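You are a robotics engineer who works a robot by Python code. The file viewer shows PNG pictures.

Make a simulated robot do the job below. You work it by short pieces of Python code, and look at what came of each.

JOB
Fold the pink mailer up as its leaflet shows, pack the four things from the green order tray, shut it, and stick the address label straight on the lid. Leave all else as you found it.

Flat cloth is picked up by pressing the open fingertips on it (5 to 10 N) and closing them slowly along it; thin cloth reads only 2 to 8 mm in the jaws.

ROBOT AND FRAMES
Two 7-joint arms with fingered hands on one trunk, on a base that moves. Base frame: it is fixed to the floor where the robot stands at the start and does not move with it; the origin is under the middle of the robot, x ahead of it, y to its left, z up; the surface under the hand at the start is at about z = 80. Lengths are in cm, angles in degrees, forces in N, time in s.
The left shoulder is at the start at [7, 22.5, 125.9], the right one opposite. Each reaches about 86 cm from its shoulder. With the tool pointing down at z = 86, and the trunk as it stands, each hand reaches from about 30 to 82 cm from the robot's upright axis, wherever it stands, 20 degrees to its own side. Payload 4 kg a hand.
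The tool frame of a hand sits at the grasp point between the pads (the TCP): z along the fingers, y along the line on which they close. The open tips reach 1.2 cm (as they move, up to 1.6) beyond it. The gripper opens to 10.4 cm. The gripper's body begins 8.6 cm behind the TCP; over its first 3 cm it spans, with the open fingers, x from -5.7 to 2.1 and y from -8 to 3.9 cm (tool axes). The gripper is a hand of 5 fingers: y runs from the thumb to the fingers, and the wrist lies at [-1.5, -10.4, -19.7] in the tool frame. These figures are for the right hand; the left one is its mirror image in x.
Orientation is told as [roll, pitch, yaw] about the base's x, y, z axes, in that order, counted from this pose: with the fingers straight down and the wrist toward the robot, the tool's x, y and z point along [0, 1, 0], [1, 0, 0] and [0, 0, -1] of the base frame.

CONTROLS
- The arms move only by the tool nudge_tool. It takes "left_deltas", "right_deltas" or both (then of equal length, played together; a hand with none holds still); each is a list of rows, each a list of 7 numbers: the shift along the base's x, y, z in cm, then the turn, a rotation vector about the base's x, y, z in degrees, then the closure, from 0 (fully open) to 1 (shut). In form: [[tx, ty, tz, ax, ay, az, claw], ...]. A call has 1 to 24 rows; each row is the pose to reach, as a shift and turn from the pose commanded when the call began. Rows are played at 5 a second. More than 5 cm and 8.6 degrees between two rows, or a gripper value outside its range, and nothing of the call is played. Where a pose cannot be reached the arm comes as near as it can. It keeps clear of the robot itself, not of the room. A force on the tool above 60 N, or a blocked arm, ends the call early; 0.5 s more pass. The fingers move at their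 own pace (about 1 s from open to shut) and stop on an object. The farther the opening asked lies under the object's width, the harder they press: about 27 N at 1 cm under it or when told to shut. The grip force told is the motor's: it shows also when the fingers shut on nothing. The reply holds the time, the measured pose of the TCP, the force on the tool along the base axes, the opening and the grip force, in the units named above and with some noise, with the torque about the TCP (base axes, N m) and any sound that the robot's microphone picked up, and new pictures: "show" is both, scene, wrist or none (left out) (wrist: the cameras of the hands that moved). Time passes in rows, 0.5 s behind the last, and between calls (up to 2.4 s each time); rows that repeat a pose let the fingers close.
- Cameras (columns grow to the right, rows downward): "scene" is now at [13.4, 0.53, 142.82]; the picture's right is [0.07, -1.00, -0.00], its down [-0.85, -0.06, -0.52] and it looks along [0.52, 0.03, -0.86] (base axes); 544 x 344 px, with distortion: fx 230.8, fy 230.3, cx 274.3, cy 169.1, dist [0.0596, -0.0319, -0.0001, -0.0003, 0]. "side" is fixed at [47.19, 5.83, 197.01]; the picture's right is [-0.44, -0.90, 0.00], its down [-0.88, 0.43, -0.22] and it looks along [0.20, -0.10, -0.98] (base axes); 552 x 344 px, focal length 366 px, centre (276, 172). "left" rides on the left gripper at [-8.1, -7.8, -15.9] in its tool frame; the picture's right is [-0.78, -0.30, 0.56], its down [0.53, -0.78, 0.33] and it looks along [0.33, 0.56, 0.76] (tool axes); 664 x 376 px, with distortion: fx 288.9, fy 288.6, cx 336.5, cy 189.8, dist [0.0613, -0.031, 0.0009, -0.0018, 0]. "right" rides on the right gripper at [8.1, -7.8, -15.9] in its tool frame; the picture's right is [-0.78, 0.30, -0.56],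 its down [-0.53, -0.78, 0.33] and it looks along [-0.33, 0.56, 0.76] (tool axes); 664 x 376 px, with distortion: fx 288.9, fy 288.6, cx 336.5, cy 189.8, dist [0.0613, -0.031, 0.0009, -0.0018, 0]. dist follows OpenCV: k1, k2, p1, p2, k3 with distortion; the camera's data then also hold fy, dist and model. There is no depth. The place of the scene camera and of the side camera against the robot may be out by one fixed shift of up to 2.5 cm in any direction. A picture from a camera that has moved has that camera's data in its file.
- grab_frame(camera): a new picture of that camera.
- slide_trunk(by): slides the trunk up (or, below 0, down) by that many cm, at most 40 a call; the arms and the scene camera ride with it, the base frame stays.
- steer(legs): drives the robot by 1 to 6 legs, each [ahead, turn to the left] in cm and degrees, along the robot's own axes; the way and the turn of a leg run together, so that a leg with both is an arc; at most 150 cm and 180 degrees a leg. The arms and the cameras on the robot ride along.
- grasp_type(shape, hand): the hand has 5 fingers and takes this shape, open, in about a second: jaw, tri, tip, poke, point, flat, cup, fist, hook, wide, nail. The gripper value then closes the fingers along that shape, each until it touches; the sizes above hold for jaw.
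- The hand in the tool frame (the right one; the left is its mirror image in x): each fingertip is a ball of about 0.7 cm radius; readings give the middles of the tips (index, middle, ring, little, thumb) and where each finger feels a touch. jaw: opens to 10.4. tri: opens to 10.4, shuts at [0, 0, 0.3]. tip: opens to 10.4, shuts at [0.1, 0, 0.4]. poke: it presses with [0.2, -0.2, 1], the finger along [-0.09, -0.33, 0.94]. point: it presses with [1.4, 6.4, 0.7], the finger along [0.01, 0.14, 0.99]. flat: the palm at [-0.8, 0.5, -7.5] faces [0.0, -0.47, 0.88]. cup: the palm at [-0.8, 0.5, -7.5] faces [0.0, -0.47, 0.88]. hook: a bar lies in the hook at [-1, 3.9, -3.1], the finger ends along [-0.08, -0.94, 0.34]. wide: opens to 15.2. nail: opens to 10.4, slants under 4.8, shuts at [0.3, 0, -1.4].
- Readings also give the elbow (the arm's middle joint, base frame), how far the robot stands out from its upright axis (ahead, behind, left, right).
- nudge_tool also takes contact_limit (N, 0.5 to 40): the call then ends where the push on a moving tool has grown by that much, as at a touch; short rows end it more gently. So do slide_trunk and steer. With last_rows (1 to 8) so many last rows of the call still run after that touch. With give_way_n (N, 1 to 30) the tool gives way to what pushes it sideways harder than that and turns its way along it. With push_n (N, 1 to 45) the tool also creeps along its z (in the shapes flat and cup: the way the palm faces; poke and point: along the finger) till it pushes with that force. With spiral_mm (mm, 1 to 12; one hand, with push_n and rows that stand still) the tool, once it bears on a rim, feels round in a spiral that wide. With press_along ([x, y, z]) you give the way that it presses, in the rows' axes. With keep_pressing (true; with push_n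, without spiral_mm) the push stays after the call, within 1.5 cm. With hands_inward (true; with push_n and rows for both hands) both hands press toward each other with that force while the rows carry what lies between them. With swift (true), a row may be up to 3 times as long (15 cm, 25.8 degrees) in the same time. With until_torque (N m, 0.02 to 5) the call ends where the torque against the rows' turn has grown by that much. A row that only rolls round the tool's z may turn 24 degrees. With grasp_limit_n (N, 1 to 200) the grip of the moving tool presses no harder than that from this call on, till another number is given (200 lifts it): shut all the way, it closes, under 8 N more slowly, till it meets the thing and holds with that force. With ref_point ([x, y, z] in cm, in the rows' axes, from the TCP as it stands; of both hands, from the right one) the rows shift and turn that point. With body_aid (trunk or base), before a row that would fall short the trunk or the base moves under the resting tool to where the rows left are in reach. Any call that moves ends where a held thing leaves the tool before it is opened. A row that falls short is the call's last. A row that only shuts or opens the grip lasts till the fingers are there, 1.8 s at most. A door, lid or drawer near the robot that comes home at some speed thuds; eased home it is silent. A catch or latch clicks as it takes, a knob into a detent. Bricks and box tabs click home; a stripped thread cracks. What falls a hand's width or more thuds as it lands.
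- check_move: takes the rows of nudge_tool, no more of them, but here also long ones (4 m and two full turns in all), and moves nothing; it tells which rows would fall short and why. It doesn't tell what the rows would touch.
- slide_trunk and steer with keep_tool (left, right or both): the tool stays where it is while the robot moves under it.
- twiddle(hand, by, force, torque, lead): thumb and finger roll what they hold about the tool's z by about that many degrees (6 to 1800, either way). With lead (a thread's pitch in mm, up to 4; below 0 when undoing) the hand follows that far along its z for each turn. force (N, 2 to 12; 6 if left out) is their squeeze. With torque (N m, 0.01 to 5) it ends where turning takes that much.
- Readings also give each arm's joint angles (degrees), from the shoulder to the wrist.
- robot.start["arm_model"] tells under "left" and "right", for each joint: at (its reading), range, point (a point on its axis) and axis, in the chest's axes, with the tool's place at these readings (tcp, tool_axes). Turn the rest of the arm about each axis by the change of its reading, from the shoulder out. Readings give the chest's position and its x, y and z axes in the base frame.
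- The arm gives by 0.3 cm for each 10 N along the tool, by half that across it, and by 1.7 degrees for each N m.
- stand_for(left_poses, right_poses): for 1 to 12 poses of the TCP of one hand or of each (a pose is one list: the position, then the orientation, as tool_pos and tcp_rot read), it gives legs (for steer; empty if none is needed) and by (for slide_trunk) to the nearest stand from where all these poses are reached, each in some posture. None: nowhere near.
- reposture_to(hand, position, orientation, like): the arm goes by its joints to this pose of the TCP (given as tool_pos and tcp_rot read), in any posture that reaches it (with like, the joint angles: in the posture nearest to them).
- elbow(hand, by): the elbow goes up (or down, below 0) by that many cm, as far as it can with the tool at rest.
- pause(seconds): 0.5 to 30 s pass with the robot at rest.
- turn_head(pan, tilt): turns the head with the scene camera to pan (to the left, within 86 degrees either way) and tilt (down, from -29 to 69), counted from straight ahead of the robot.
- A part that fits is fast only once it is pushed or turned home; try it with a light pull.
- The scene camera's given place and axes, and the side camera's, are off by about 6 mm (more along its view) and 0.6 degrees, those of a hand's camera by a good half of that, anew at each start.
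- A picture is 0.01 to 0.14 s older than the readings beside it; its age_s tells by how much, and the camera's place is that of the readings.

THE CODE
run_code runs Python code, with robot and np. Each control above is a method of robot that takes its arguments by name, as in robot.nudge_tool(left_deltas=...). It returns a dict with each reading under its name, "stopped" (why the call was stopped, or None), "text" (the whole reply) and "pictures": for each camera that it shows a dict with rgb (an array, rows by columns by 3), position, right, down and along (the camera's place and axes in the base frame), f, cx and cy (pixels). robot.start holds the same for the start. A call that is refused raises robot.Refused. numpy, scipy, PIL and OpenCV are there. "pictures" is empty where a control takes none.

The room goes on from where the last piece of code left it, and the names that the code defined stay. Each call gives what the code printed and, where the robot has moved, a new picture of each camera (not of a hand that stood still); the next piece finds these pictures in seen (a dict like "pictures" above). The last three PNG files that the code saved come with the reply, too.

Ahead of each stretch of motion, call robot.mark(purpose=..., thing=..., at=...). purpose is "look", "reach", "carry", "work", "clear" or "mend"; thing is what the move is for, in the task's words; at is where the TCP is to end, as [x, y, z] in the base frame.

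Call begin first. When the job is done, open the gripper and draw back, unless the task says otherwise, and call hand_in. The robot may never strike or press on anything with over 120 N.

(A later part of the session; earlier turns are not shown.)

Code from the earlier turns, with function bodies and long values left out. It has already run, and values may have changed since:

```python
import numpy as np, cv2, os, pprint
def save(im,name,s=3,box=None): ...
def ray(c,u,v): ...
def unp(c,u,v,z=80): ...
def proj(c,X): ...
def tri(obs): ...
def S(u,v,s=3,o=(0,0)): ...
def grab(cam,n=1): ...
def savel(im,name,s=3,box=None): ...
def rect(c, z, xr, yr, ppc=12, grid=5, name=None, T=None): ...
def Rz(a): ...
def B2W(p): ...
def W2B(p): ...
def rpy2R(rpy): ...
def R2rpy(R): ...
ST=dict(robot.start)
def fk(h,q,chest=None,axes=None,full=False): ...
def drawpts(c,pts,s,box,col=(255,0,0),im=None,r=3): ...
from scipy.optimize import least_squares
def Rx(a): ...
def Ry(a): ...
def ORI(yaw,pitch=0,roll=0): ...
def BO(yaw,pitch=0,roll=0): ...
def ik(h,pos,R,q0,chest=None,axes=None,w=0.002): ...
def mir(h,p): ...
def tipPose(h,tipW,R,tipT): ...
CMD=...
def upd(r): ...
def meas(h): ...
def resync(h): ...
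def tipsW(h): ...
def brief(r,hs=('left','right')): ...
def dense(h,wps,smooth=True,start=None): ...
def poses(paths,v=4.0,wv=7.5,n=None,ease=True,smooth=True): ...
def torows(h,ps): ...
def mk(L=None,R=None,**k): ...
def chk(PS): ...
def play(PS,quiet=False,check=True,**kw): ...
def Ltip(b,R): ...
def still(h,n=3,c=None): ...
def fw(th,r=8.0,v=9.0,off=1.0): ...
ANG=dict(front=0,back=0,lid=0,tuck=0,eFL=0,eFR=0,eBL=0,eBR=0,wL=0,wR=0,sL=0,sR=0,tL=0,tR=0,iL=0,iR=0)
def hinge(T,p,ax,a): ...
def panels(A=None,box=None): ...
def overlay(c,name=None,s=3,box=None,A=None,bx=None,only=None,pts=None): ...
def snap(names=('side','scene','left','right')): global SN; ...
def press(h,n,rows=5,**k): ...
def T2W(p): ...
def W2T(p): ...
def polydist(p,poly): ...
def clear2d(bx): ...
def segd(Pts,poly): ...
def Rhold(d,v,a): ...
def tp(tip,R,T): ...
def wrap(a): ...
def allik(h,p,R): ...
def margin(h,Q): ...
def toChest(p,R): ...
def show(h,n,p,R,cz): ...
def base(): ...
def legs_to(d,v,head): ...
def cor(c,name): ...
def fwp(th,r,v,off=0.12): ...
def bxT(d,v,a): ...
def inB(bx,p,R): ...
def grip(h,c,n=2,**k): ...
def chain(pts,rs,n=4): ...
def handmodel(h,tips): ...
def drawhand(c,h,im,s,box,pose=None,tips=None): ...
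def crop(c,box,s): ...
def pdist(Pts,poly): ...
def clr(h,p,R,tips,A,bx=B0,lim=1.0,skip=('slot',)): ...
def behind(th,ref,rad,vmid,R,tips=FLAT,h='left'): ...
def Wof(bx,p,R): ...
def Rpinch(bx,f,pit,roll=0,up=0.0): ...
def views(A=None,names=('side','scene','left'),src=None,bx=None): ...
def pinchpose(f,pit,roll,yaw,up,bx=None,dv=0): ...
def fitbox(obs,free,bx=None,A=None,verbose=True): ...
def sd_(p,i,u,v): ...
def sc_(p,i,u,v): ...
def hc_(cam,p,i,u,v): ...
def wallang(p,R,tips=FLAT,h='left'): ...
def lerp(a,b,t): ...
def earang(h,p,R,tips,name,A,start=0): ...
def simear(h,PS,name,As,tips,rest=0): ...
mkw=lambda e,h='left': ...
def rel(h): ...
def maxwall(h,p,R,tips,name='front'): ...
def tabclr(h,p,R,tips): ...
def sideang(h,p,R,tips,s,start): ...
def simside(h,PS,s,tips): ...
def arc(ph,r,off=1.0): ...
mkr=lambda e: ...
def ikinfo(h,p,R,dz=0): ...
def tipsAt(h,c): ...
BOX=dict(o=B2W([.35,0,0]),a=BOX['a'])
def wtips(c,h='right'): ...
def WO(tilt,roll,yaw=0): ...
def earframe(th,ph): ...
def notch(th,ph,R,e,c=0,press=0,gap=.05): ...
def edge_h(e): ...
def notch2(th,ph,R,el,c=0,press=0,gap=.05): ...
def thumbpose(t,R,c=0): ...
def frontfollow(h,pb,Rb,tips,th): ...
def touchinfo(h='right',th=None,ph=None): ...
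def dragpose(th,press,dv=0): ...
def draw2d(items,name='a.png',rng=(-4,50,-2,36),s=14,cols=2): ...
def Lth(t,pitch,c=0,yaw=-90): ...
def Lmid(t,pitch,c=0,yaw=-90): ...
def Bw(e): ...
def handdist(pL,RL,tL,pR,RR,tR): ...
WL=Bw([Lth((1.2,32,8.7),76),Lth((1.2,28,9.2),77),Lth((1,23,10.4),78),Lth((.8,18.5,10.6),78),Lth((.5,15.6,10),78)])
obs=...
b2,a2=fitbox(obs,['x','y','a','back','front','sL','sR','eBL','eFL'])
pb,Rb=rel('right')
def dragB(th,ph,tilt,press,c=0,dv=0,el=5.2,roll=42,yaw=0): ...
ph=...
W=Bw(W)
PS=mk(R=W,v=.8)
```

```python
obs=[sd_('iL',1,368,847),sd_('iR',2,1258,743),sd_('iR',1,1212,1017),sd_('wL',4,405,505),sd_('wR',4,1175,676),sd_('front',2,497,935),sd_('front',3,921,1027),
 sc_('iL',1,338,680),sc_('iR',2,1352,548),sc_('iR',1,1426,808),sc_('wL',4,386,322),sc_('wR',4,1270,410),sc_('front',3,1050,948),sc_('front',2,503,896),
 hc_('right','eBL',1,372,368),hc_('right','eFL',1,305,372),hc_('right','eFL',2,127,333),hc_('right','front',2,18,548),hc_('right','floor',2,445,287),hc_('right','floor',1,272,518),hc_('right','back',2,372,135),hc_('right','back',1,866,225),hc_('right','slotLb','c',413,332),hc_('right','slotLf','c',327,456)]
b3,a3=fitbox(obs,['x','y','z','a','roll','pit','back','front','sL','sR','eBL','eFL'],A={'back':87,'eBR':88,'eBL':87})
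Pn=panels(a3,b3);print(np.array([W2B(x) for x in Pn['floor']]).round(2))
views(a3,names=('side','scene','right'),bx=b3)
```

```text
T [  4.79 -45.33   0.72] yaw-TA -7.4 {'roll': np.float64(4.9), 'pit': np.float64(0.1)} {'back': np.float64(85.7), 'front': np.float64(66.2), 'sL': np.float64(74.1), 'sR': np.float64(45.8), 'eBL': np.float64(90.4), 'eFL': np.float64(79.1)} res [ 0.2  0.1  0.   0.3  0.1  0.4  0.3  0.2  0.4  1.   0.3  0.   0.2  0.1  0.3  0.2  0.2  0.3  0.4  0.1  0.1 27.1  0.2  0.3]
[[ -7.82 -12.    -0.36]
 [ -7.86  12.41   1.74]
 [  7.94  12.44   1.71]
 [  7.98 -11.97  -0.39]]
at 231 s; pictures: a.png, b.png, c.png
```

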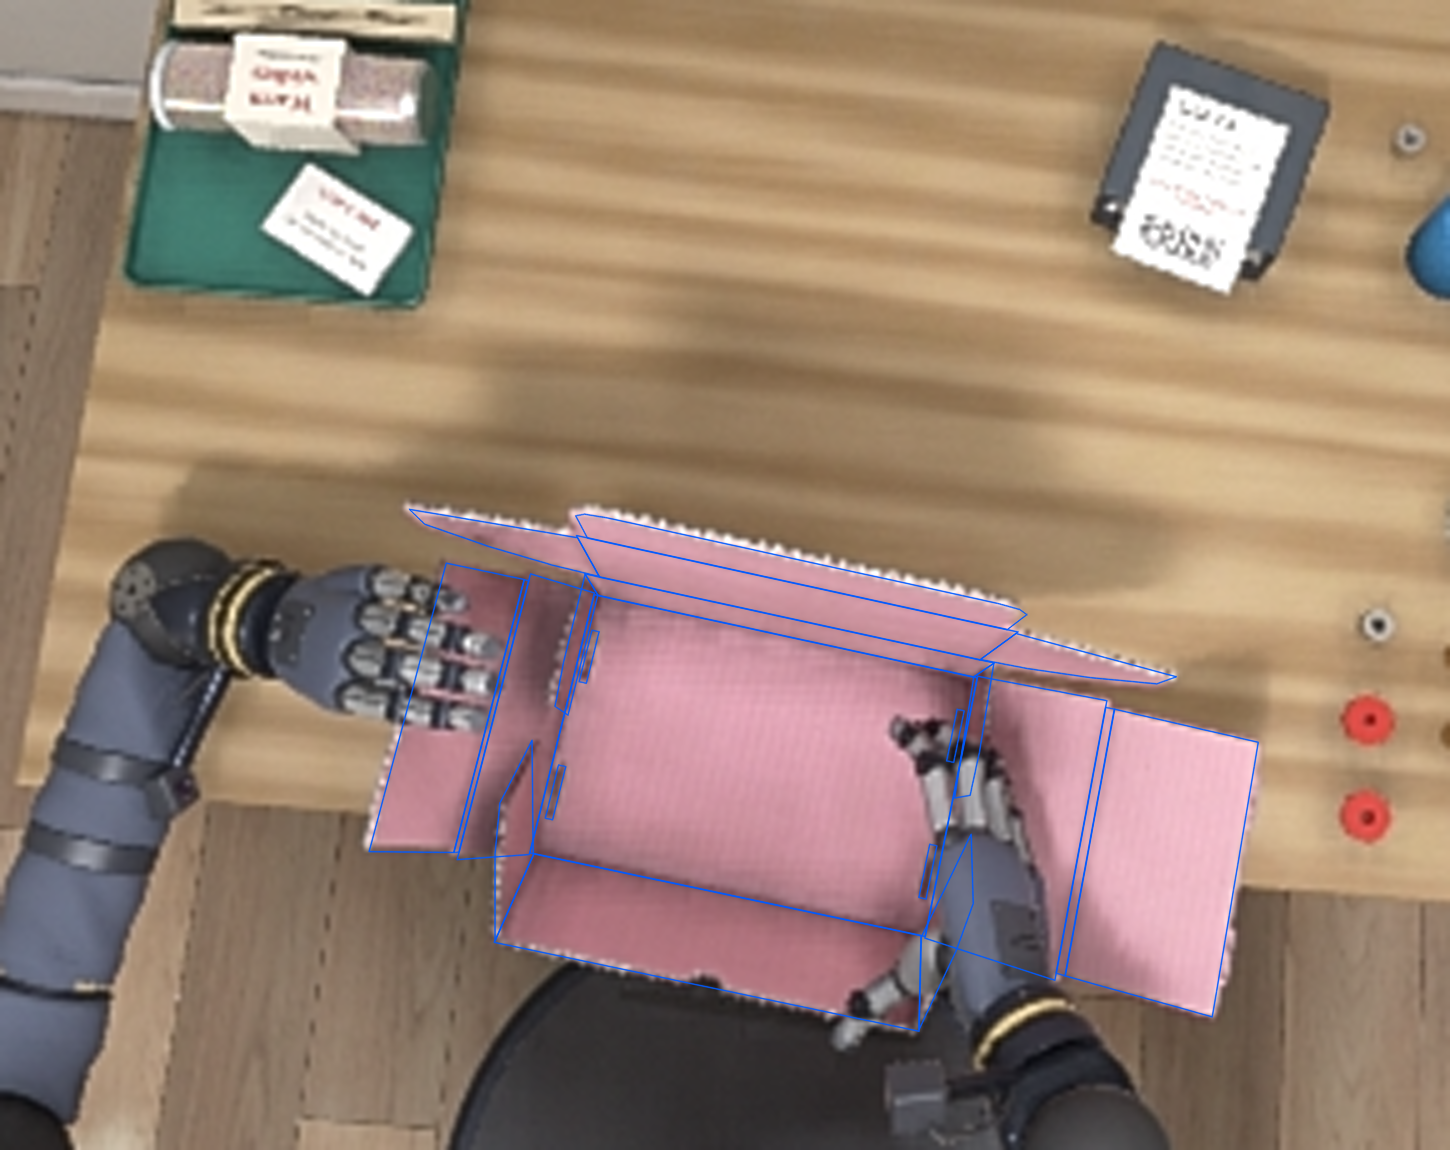

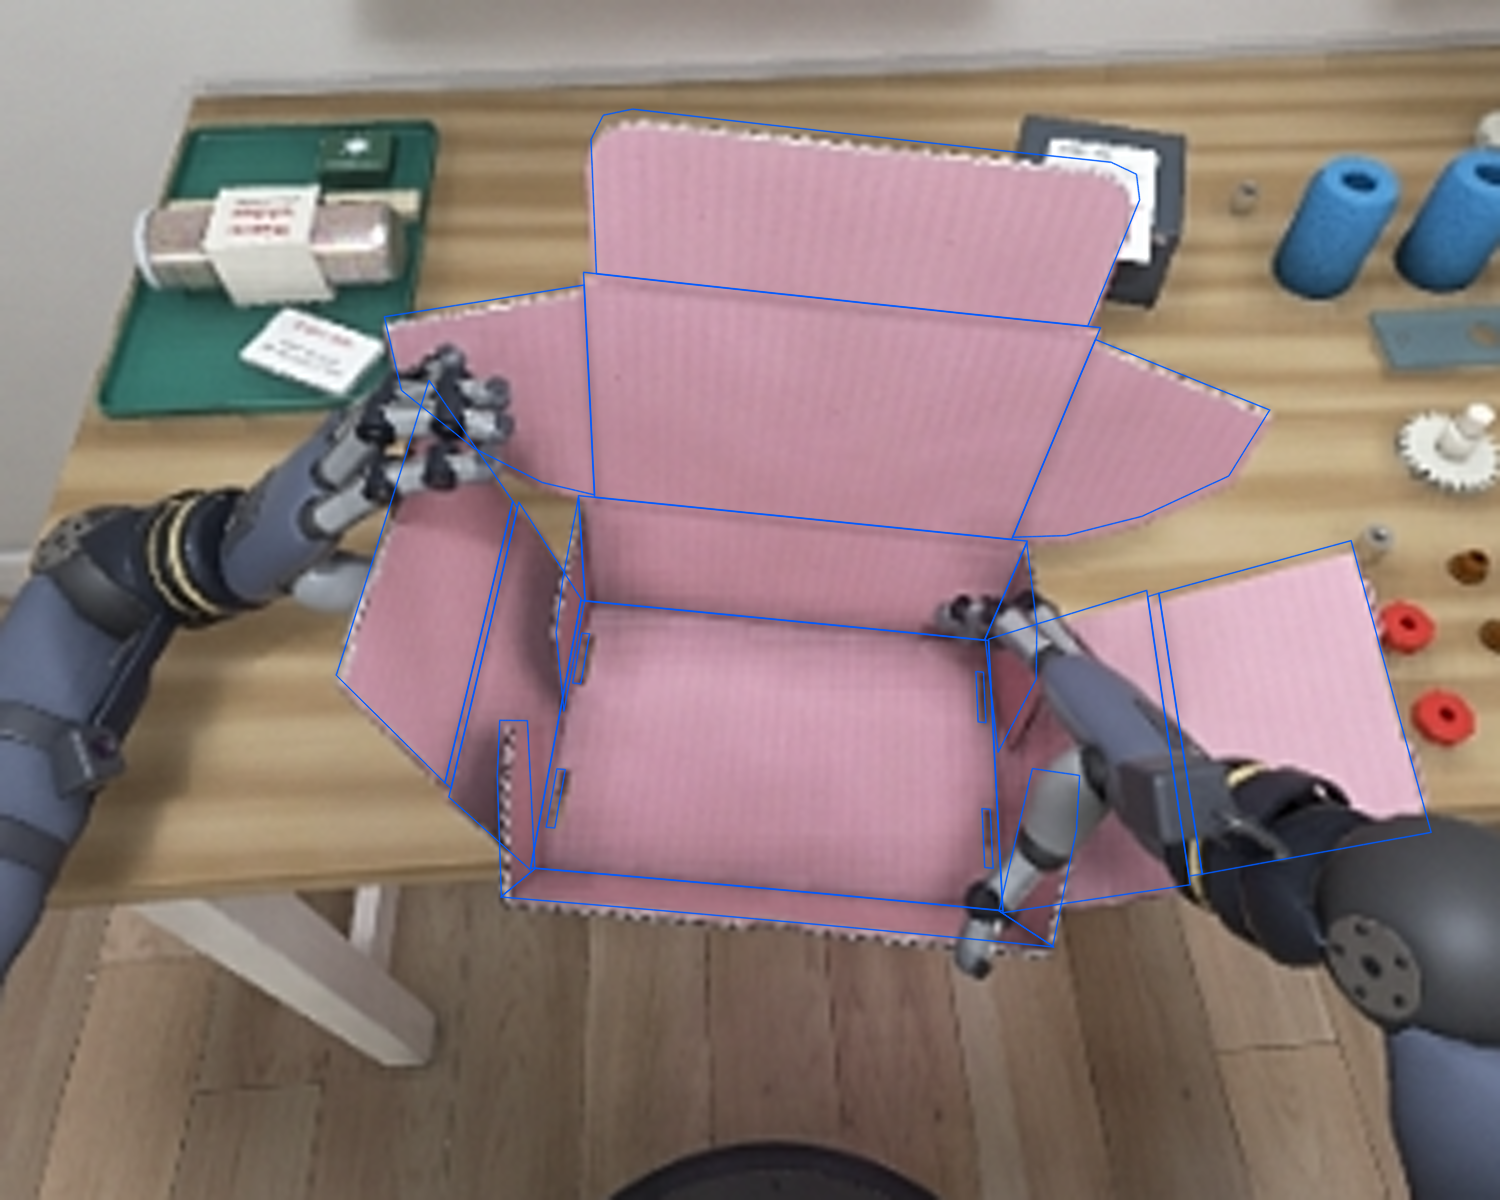

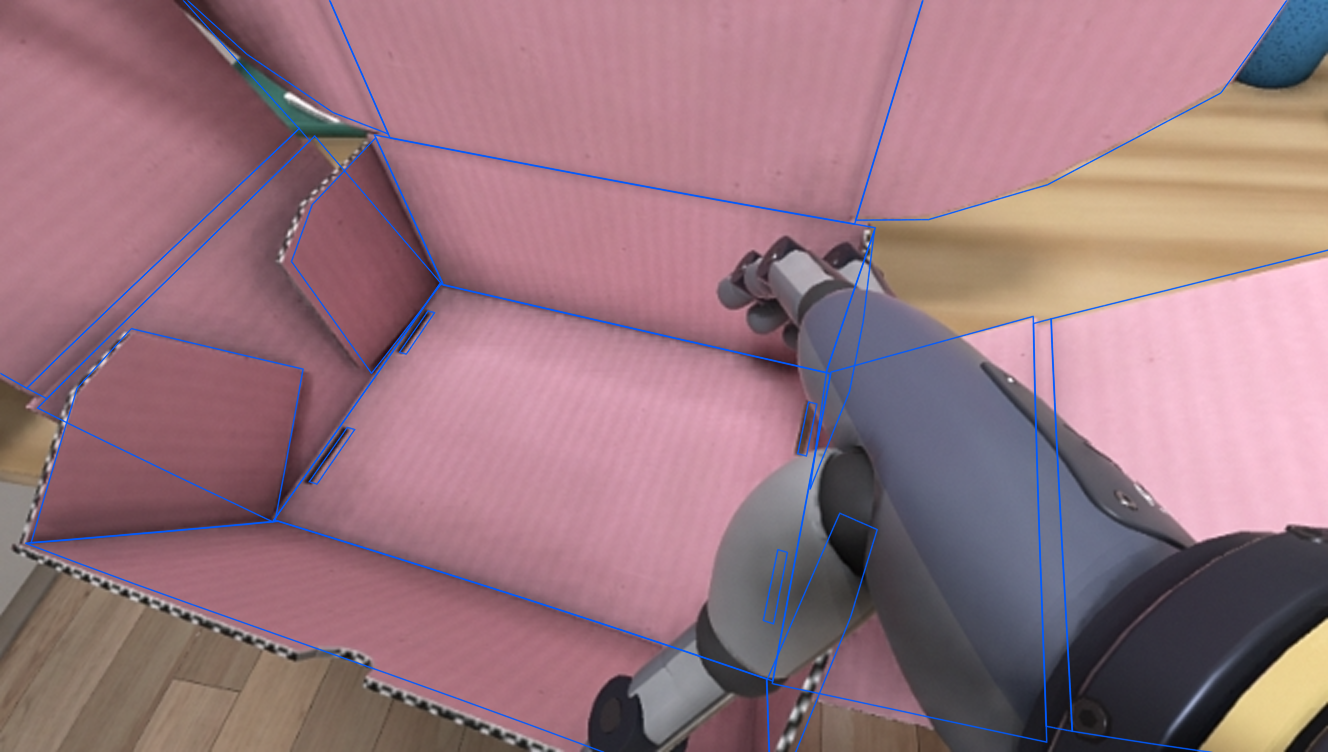

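```python
def thumbedge(p,R,c,f,dz=0,h='right'):
    M,Lb=handmodel(h,wtips(c,h));m=Lb=='thumb';X=(M[:,:3]@R.T+p)[m];r=M[m,3]
    X=np.vstack([np.linspace(np.r_[X[i],r[i]],np.r_[X[i+1],r[i+1]],8) for i in range(len(X)-1)])
    e=np.array([-7.9-9.95*np.cos(np.radians(f)),.1+dz+9.95*np.sin(np.radians(f))])
    tip=X[-1,[0,2]];ax=X[-30,[0,2]]-tip;ax/=np.linalg.norm(ax);n=np.array([ax[1],-ax[0]])
    return (e-tip)@ax,(e-tip)@n-.78-.14,np.degrees(np.arctan2(ax[0],ax[1]))
sol=[]
for f,s,g,th,dv in ((66.2,None,-.25,92,.25),(70,1.0,-.4,92,.35),(74,1.05,-.45,92,.45),(78,1.15,-.45,92,.5),(82,1.3,-.4,92,.5),(85,1.5,-.3,92,.5),(88,1.8,-.2,92,.5)):
    def fn(x):
        c=0 if s is None else np.clip(x[1],0,.5)
        p,R,c=dragB(th,88,x[0],1.15,c,dv);a,b,_=thumbedge(p,R,c,f)
        return [b-g,(a-s) if s is not None else x[1]]
    r_=least_squares(fn,[1,.1],diff_step=None,x_scale=[5,.1],jac=lambda x:np.array([(np.array(fn(x+d))-np.array(fn(x-d)))/2/np.linalg.norm(d) for d in (np.array([1.,0]),np.array([0,.03]))]).T)
    t,c=r_.x;c=max(c,0) if s else 0
    p,R,c=dragB(th,88,t,1.15,c,dv);sol.append((p,R,c))
    print(f,round(t,1),round(c,3),p.round(2),np.round(thumbedge(p,R,c,f),2),(wtips(c)@R.T+p)[[2,4]].round(1).tolist(),clr('right',p,R,wtips(c),{'back':87,'eBR':88,'front':f,'eFR':82,'sR':48},lim=1.))
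```

```text
66.2 3.4 0 [-4.9  -7.15  8.02] [ 1.62 -0.25 39.92] [[3.6, -10.4, 7.9], [-13.3, -8.0, 8.5]] {'front': (-0.4, 'thumb'), 'eFR': (0.5, 'palm'), 'eBR': (-0.8, 'ring')}
70 2.0 0.077 [-4.39 -7.42  8.63] [ 1.   -0.4  36.19] [[3.5, -10.4, 8.0], [-12.2, -8.0, 9.1]] {'front': (-0.5, 'thumb'), 'eBR': (-0.8, 'ring')}
74 2.0 0.125 [-4.08 -7.55  8.88] [ 1.05 -0.45 32.88] [[3.4, -10.3, 8.0], [-11.5, -8.0, 9.2]] {'front': (-0.6, 'thumb'), 'eBR': (-0.8, 'ring')}
78 2.3 0.17 [-3.79 -7.71  9.09] [ 1.15 -0.45 29.42] [[3.3, -10.3, 8.0], [-10.8, -8.0, 9.2]] {'front': (-0.6, 'thumb'), 'eBR': (-0.8, 'ring')}
82 3.0 0.213 [-3.52 -7.91  9.26] [ 1.3  -0.4  25.71] [[3.3, -10.3, 8.1], [-10.2, -8.1, 9.1]] {'front': (-0.6, 'thumb'), 'eBR': (-0.8, 'ring')}
85 3.8 0.241 [-3.36 -8.04  9.31] [ 1.5  -0.3  22.89] [[3.2, -10.4, 8.1], [-9.8, -8.1, 9.0]] {'front': (-0.4, 'thumb'), 'eBR': (-0.8, 'ring')}
88 5.4 0.269 [-3.21 -8.17  9.28] [ 1.8  -0.2  19.27] [[3.2, -10.4, 8.1], [-9.4, -8.2, 8.7]] {'front': (-0.4, 'thumb'), 'eBR': (-0.7, 'ring')}
at 231 s; pictures: none, as the robot has not moved
```

```python
WR=Bw([sol[0]]);WL=Bw([Lth((.2,14.8,8.4),79)])
robot.mark(purpose='reach',thing='front wall of the pink mailer',at=WR[-1][0].tolist())
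PS=mk(L=WL,R=WR,v=.7,wv=2.2)
r=play(PS)
touchinfo('right',87,88);touchinfo('left');print(ST['right_fingertips'])
ANG.update(back=87,eBR=88,eBL=89,eFL=80,sL=78,sR=46,front=66)
snap();views(names=('side','scene','right'))
```

```text
5 rows: every row is in reach
 > left_touch: [-, -, -, -, [-0.1, -8.11, -0.87]]
 > right_touch: [-, -, [-3.42, 7.86, -4.26], [-4.31, 7.83, -3.66], [-0.07, -7.5, -1.57]]
 > left joints allow a turn about the tool's z of: [90.0, -100.0]
 > right joints allow a turn about the tool's z of: [30.0, -40.0]
left pos [57.42, 24.99, 96.73] B [ 0.4 11.9 16.6] rot [0.7, -78.7, -128.8] F [0.8, -0.2, 0.6] w 15.19 g 0.0 q [8, 23, -10, 81, 140, -90, -94]
right pos [41.46, 13.17, 88.32] B [-5.  -7.2  8.2] rot [41.6, -3.3, -37.6] F [0.2, 3.0, 12.7] w 15.19 g 0.0 q [-28, 13, -10, 136, 27, -54, 30]
ring [-3.42, 7.86, -4.26] box [  2.87 -12.55   9.54] (' ear e,h,out', array([5.54, 9.16, 0.36]))
little [-4.31, 7.83, -3.66] box [  2.9  -12.82   8.5 ] (' ear e,h,out', array([5.46, 8.12, 0.63]))
thumb [-0.07, -7.5, -1.57] box [-12.51  -8.36   8.86] (' ear e,h,out', array([20.7 ,  7.68, -4.37]))
F box [-1.7  2.5 12.7]
thumb [-0.1, -8.11, -0.87] box [ 0.28 14.36  8.8 ] 
F box [0.8 0.3 0.6]
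[[0.63, 8.13, -1.54], [-1.03, 8.35, -1.24], [-2.69, 8.43, -1.81], [-4.62, 7.84, -3.8], [0.45, -8.42, -1.65]]
at 232 s; pictures: scene, right, left, side, a.png, b.png, c.png
```

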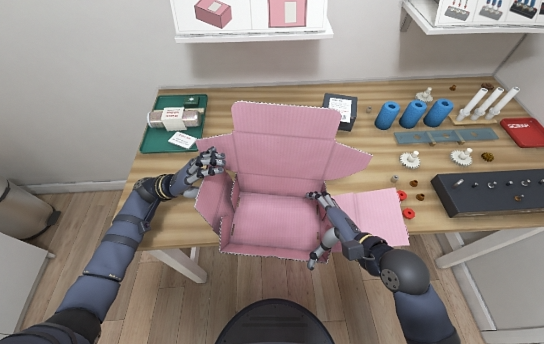

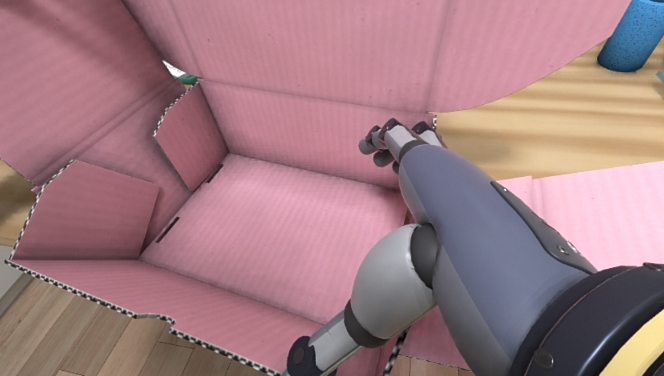

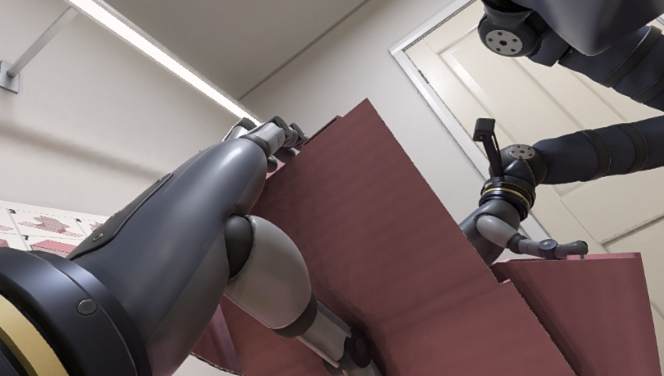

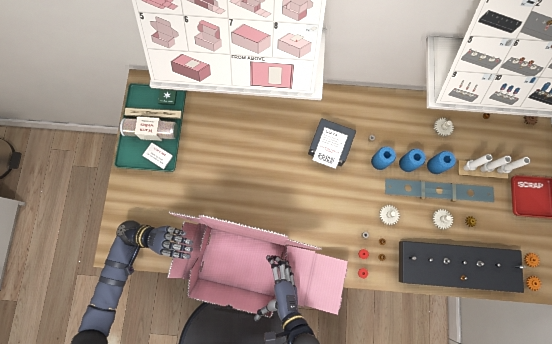

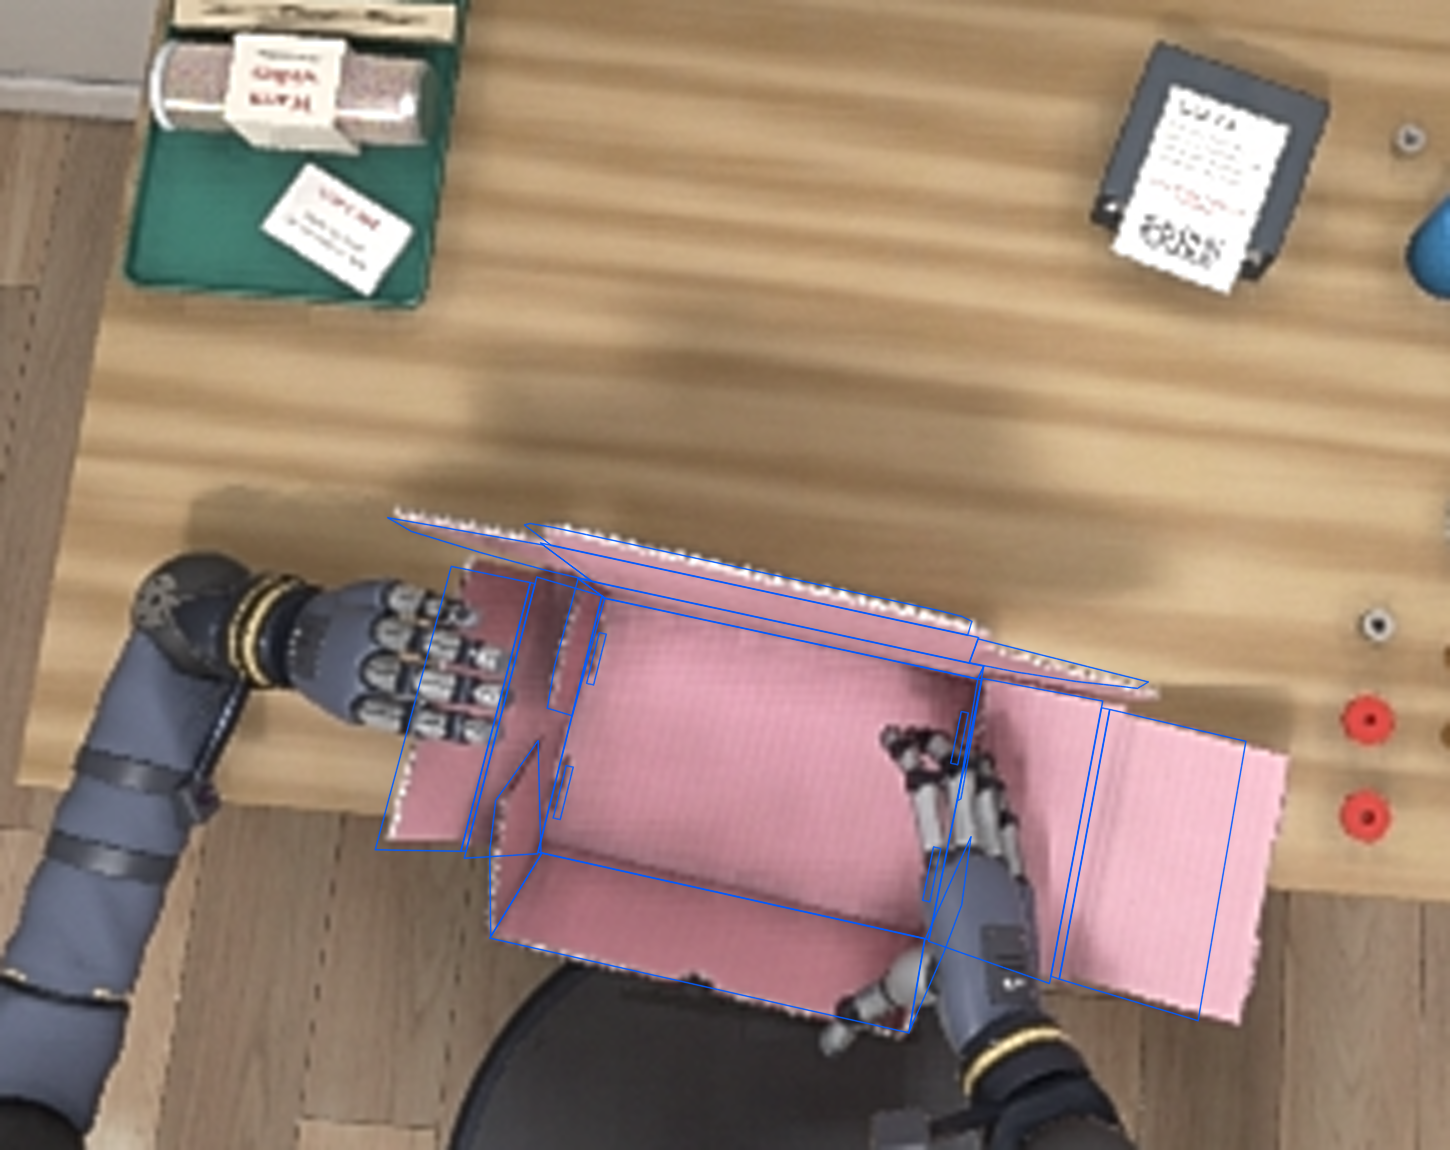

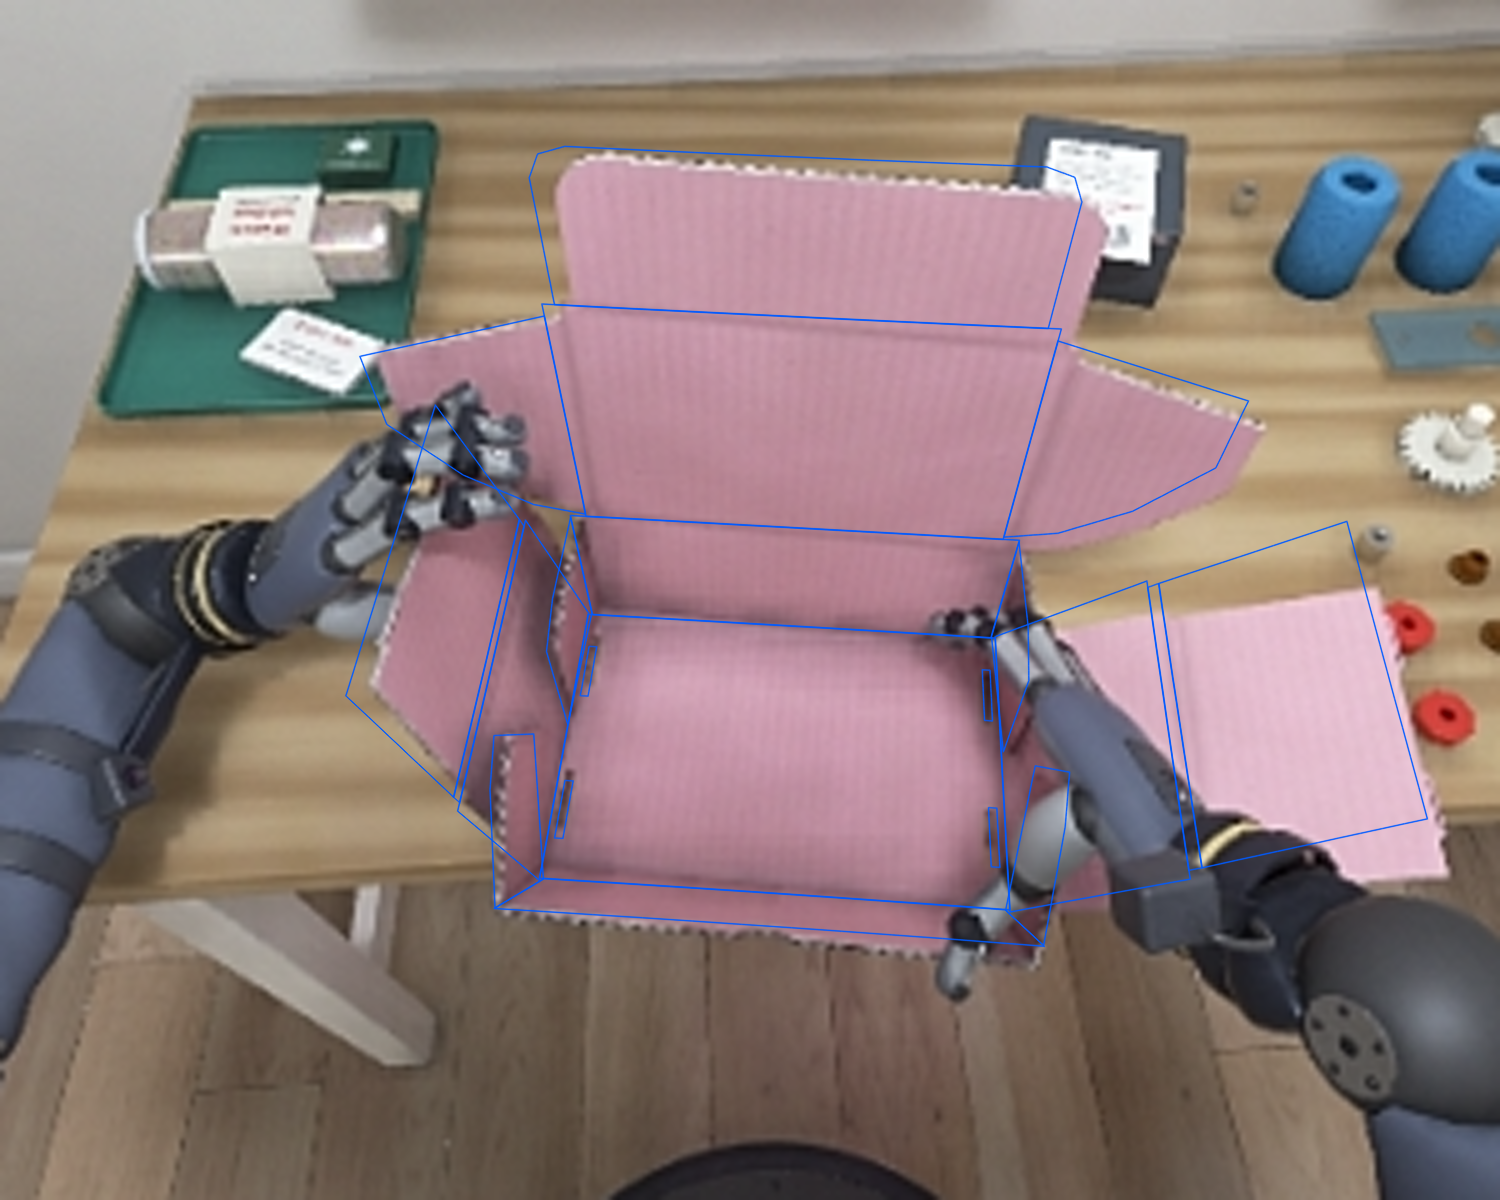

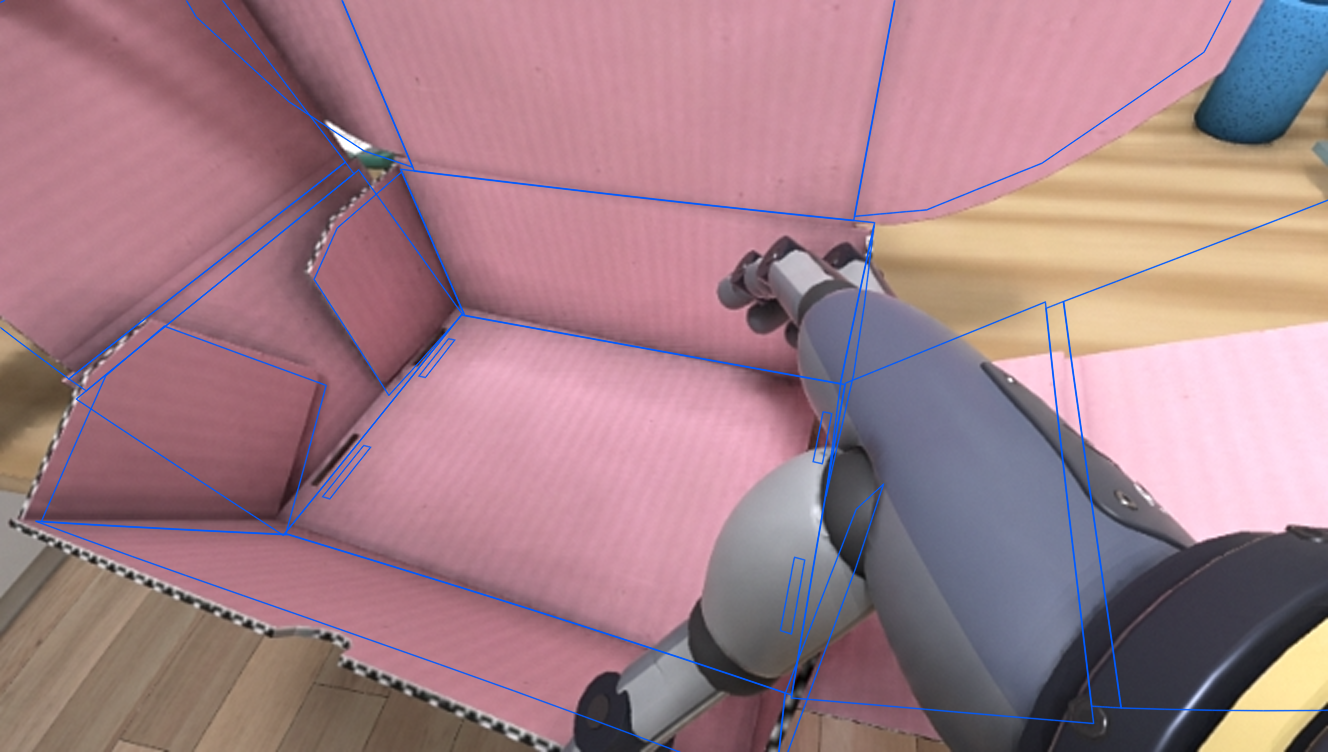

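```python
WR=Bw(sol[1:4])
robot.mark(purpose='work',thing='front wall of the pink mailer',at=WR[-1][0].tolist())
rows=[lerp(CMD['right'],WR[0],.5),WR[0],WR[1],WR[2]]
r=play({'right':rows})
touchinfo('right',88,88);touchinfo('left');print(ST['right_fingertips'],wtips(WR[-1][2]).round(2).tolist())
ANG.update(front=77,sR=15)
snap();views(names=('side','scene','right'))
```

```text
4 rows: every row is in reach
 > left_touch: [-, -, -, -, [0.0, -8.22, -0.92]]
 > right_touch: [-, -, [-3.31, 6.83, -3.19], [-4.21, 6.85, -2.62], -]
 > right joints allow a turn about the tool's z of: [40.0, -40.0]
right pos [42.0, 11.98, 89.25] B [-3.8 -7.8  9.1] rot [41.6, -2.2, -37.7] F [-1.4, 0.6, 5.0] w 12.98 g 14.2 q [-25, 14, -9, 137, 28, -58, 32]
ring [-3.31, 6.83, -3.19] box [  3.04 -12.38   9.55] (' ear e,h,out', array([5.2 , 9.27, 0.2 ]))
little [-4.21, 6.85, -2.62] box [  3.1  -12.68   8.53] (' ear e,h,out', array([5.12, 8.25, 0.5 ]))
F box [-1.5 -0.4  5. ]
thumb [0.0, -8.22, -0.92] box [ 0.42 14.18  8.71] 
F box [-0.3  0.5 -0.6]
[[0.49, 6.4, -0.41], [-1.1, 7.04, -0.48], [-2.51, 6.94, -0.64], [-4.5, 6.86, -2.85], [0.11, -5.43, 0.1]] [[0.63, 6.88, -0.54], [-1.05, 7.08, -0.4], [-2.82, 7.08, -0.74], [-4.5, 6.64, -2.72], [0.04, -7.04, -0.49]]
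at 234 s; pictures: scene, right, side, a.png, b.png, c.png
```

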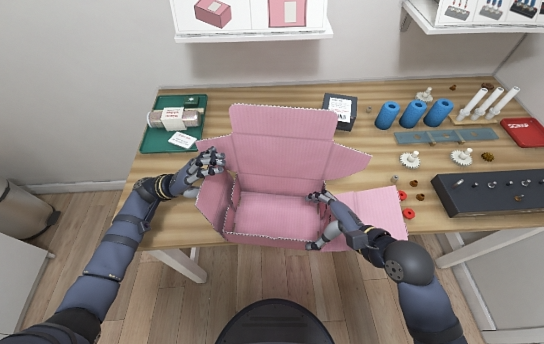

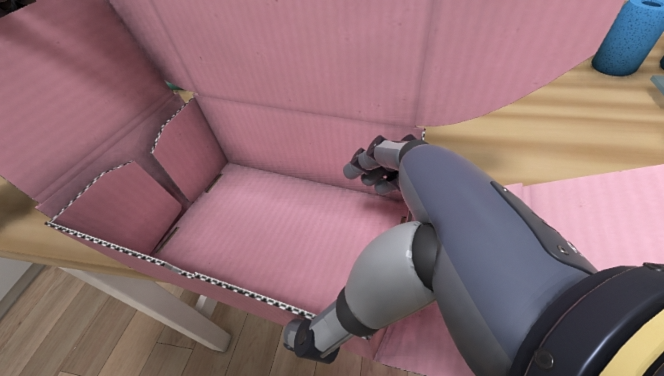

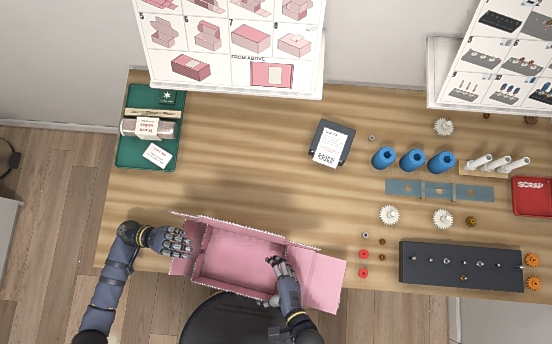

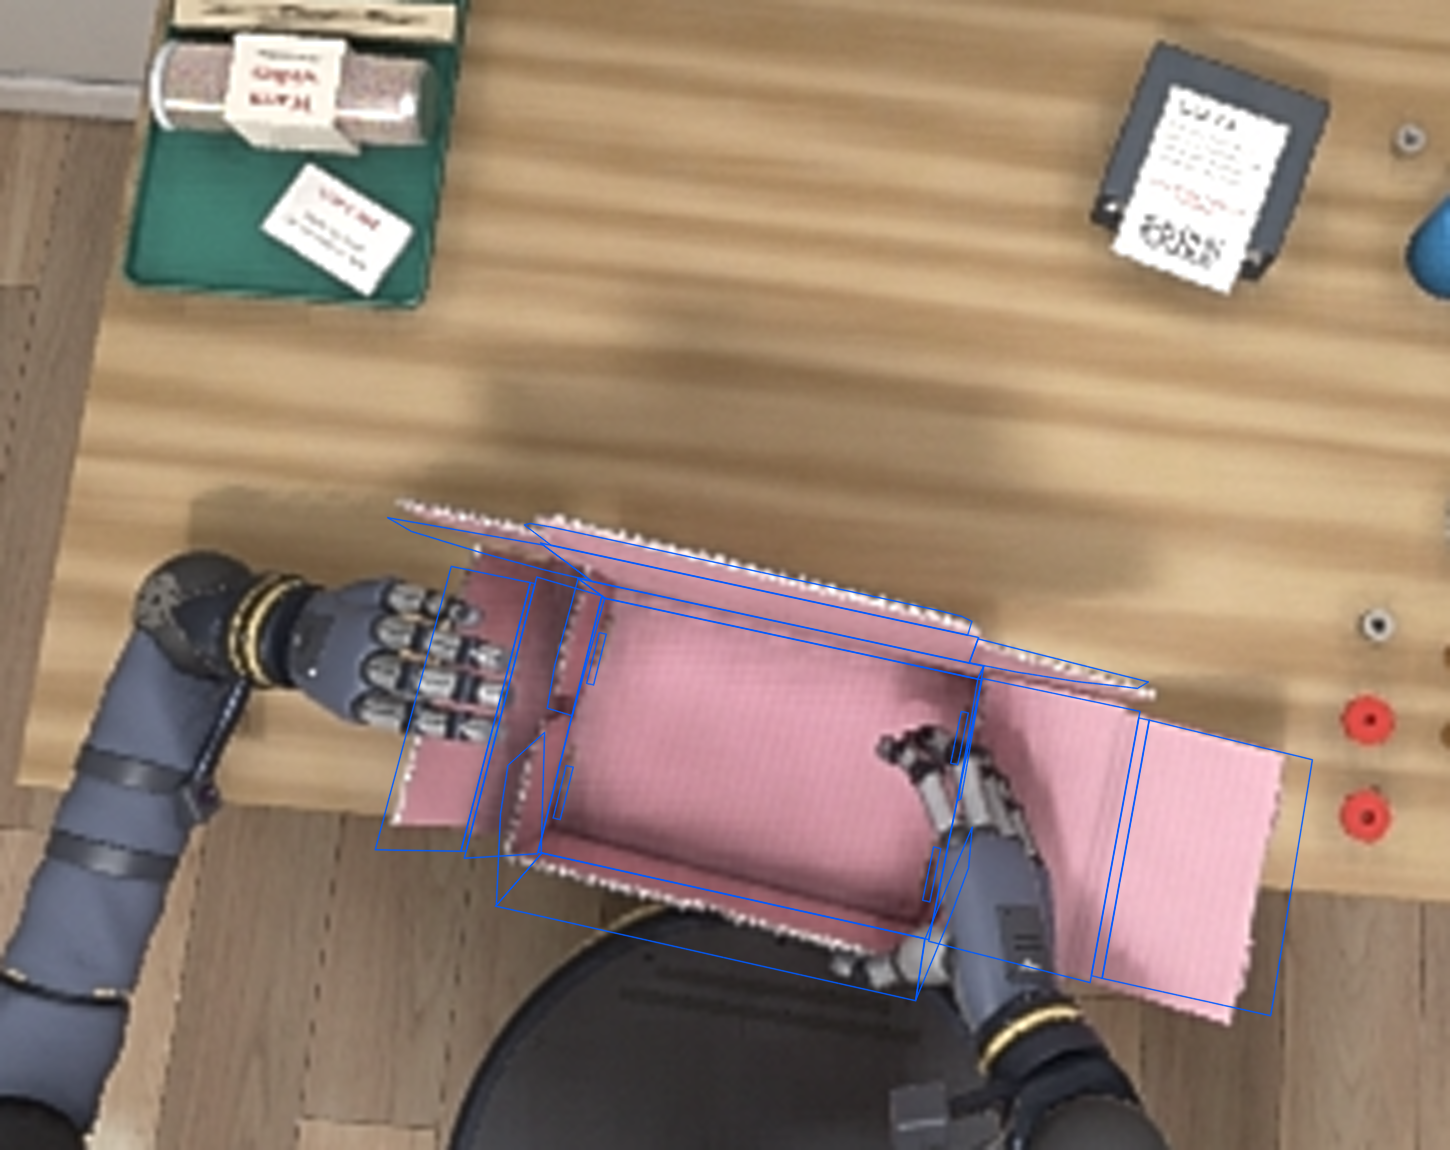

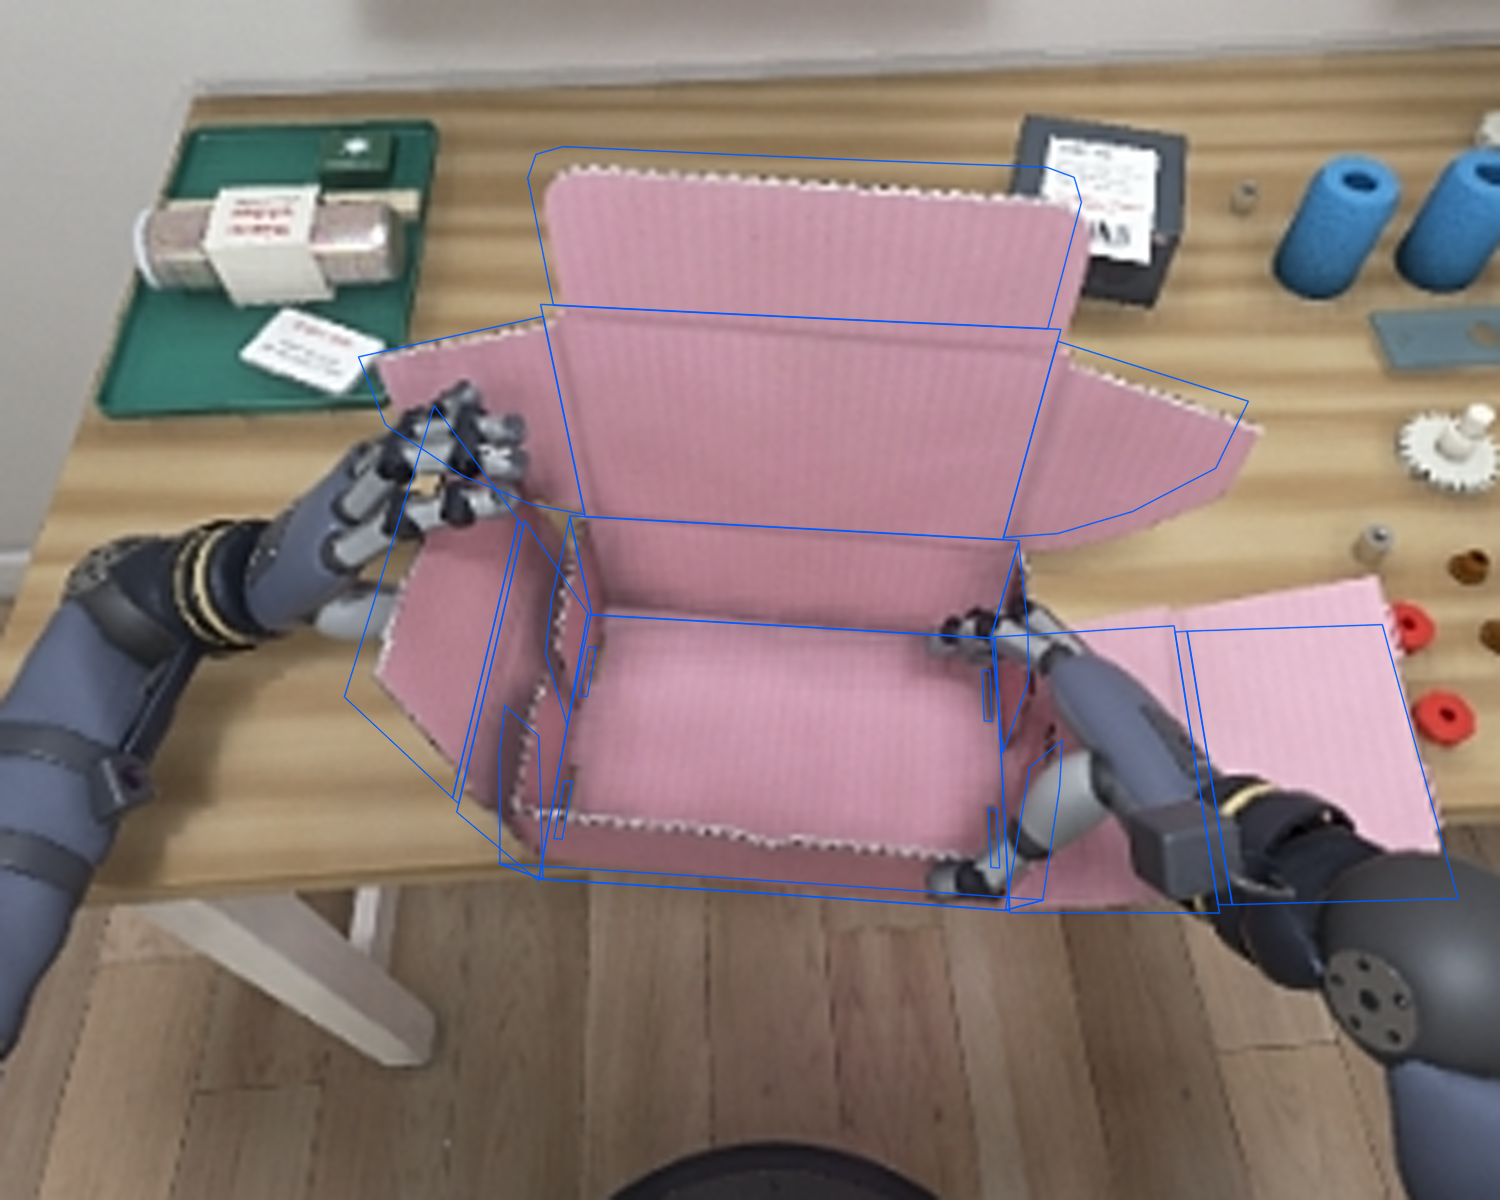

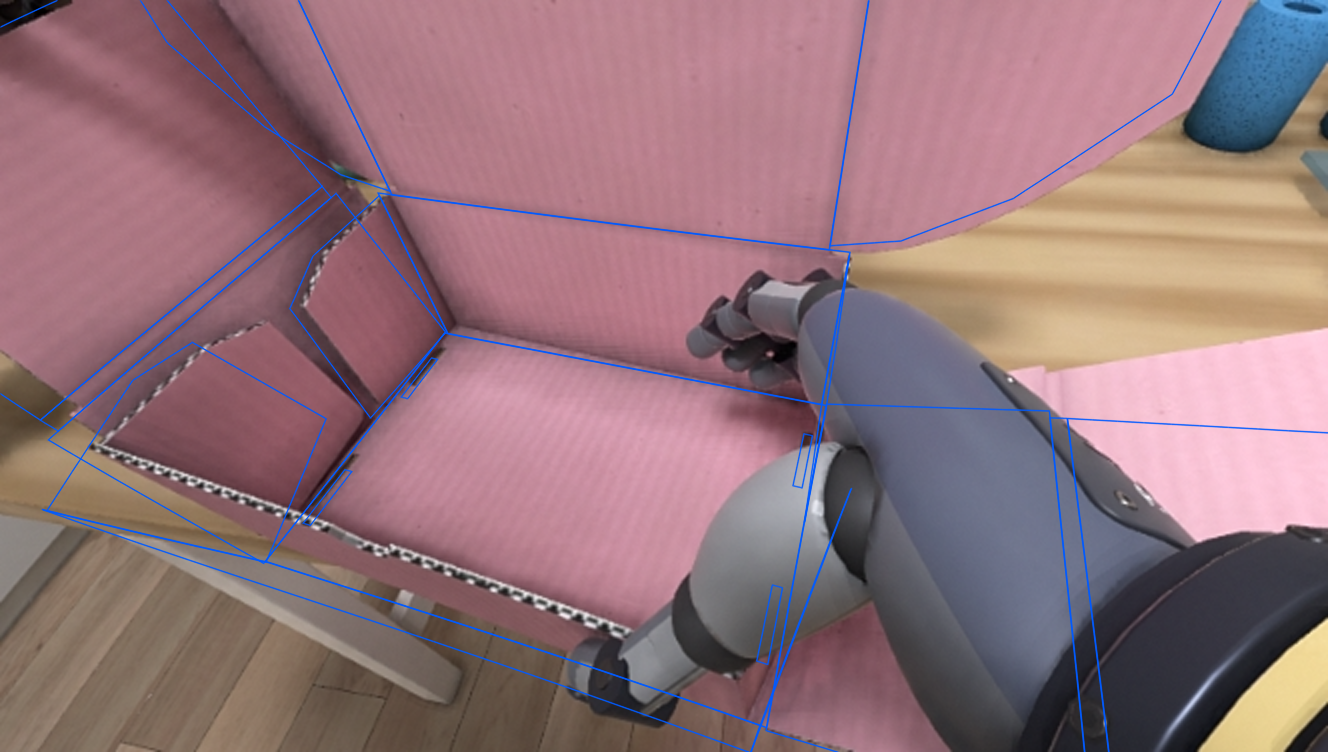

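```python
obs=[sd_('iL',1,395,825),sd_('iL',2,477,548),sd_('iR',2,1283,755),sd_('iR',1,1230,1022),sd_('wL',4,398,502),sd_('wR',4,1155,694),sd_('front',2,508,858),
 sc_('iL',1,378,668),sc_('iR',2,1376,570),sc_('wL',4,377,353),sc_('wR',4,1262,427),sc_('front',2,518,805),
 hc_('right','eBL',1,370,412),hc_('right','eFL',1,365,415),hc_('right','eFL',2,265,322),hc_('right','front',2,97,445),hc_('right','floor',2,452,328),hc_('right','back',2,385,192),hc_('right','back',3,849,255),hc_('right','slotLb','c',425,370),hc_('right','sR',2,1045,367)]
b3,a3=fitbox(obs,['x','y','z','a','roll','pit','back','front','sL','sR','eBL','eFL'],A={'front':88})
Pn=panels(a3,b3);print(np.array([W2B(x) for x in Pn['floor']]).round(2))
views(a3,names=('side','left','right'),bx=b3)
```

```text
T [  5.11 -45.59  -0.06] yaw-TA -9.1 {'roll': np.float64(0.9), 'pit': np.float64(1.0)} {'back': np.float64(89.2), 'front': np.float64(86.3), 'sL': np.float64(80.0), 'sR': np.float64(35.6), 'eBL': np.float64(83.7), 'eFL': np.float64(86.4)} res [0.2 0.1 0.1 0.1 0.5 0.1 0.3 0.2 0.2 0.2 0.3 0.5 0.3 0.3 0.2 0.1 0.1 0.3 0.5 0.2 0.2]
[[ -7.82 -12.03  -0.15]
 [ -7.17  12.46   0.22]
 [  8.62  12.04  -0.07]
 [  7.97 -12.45  -0.44]]
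at 234 s; pictures: a.png, b.png, c.png
```

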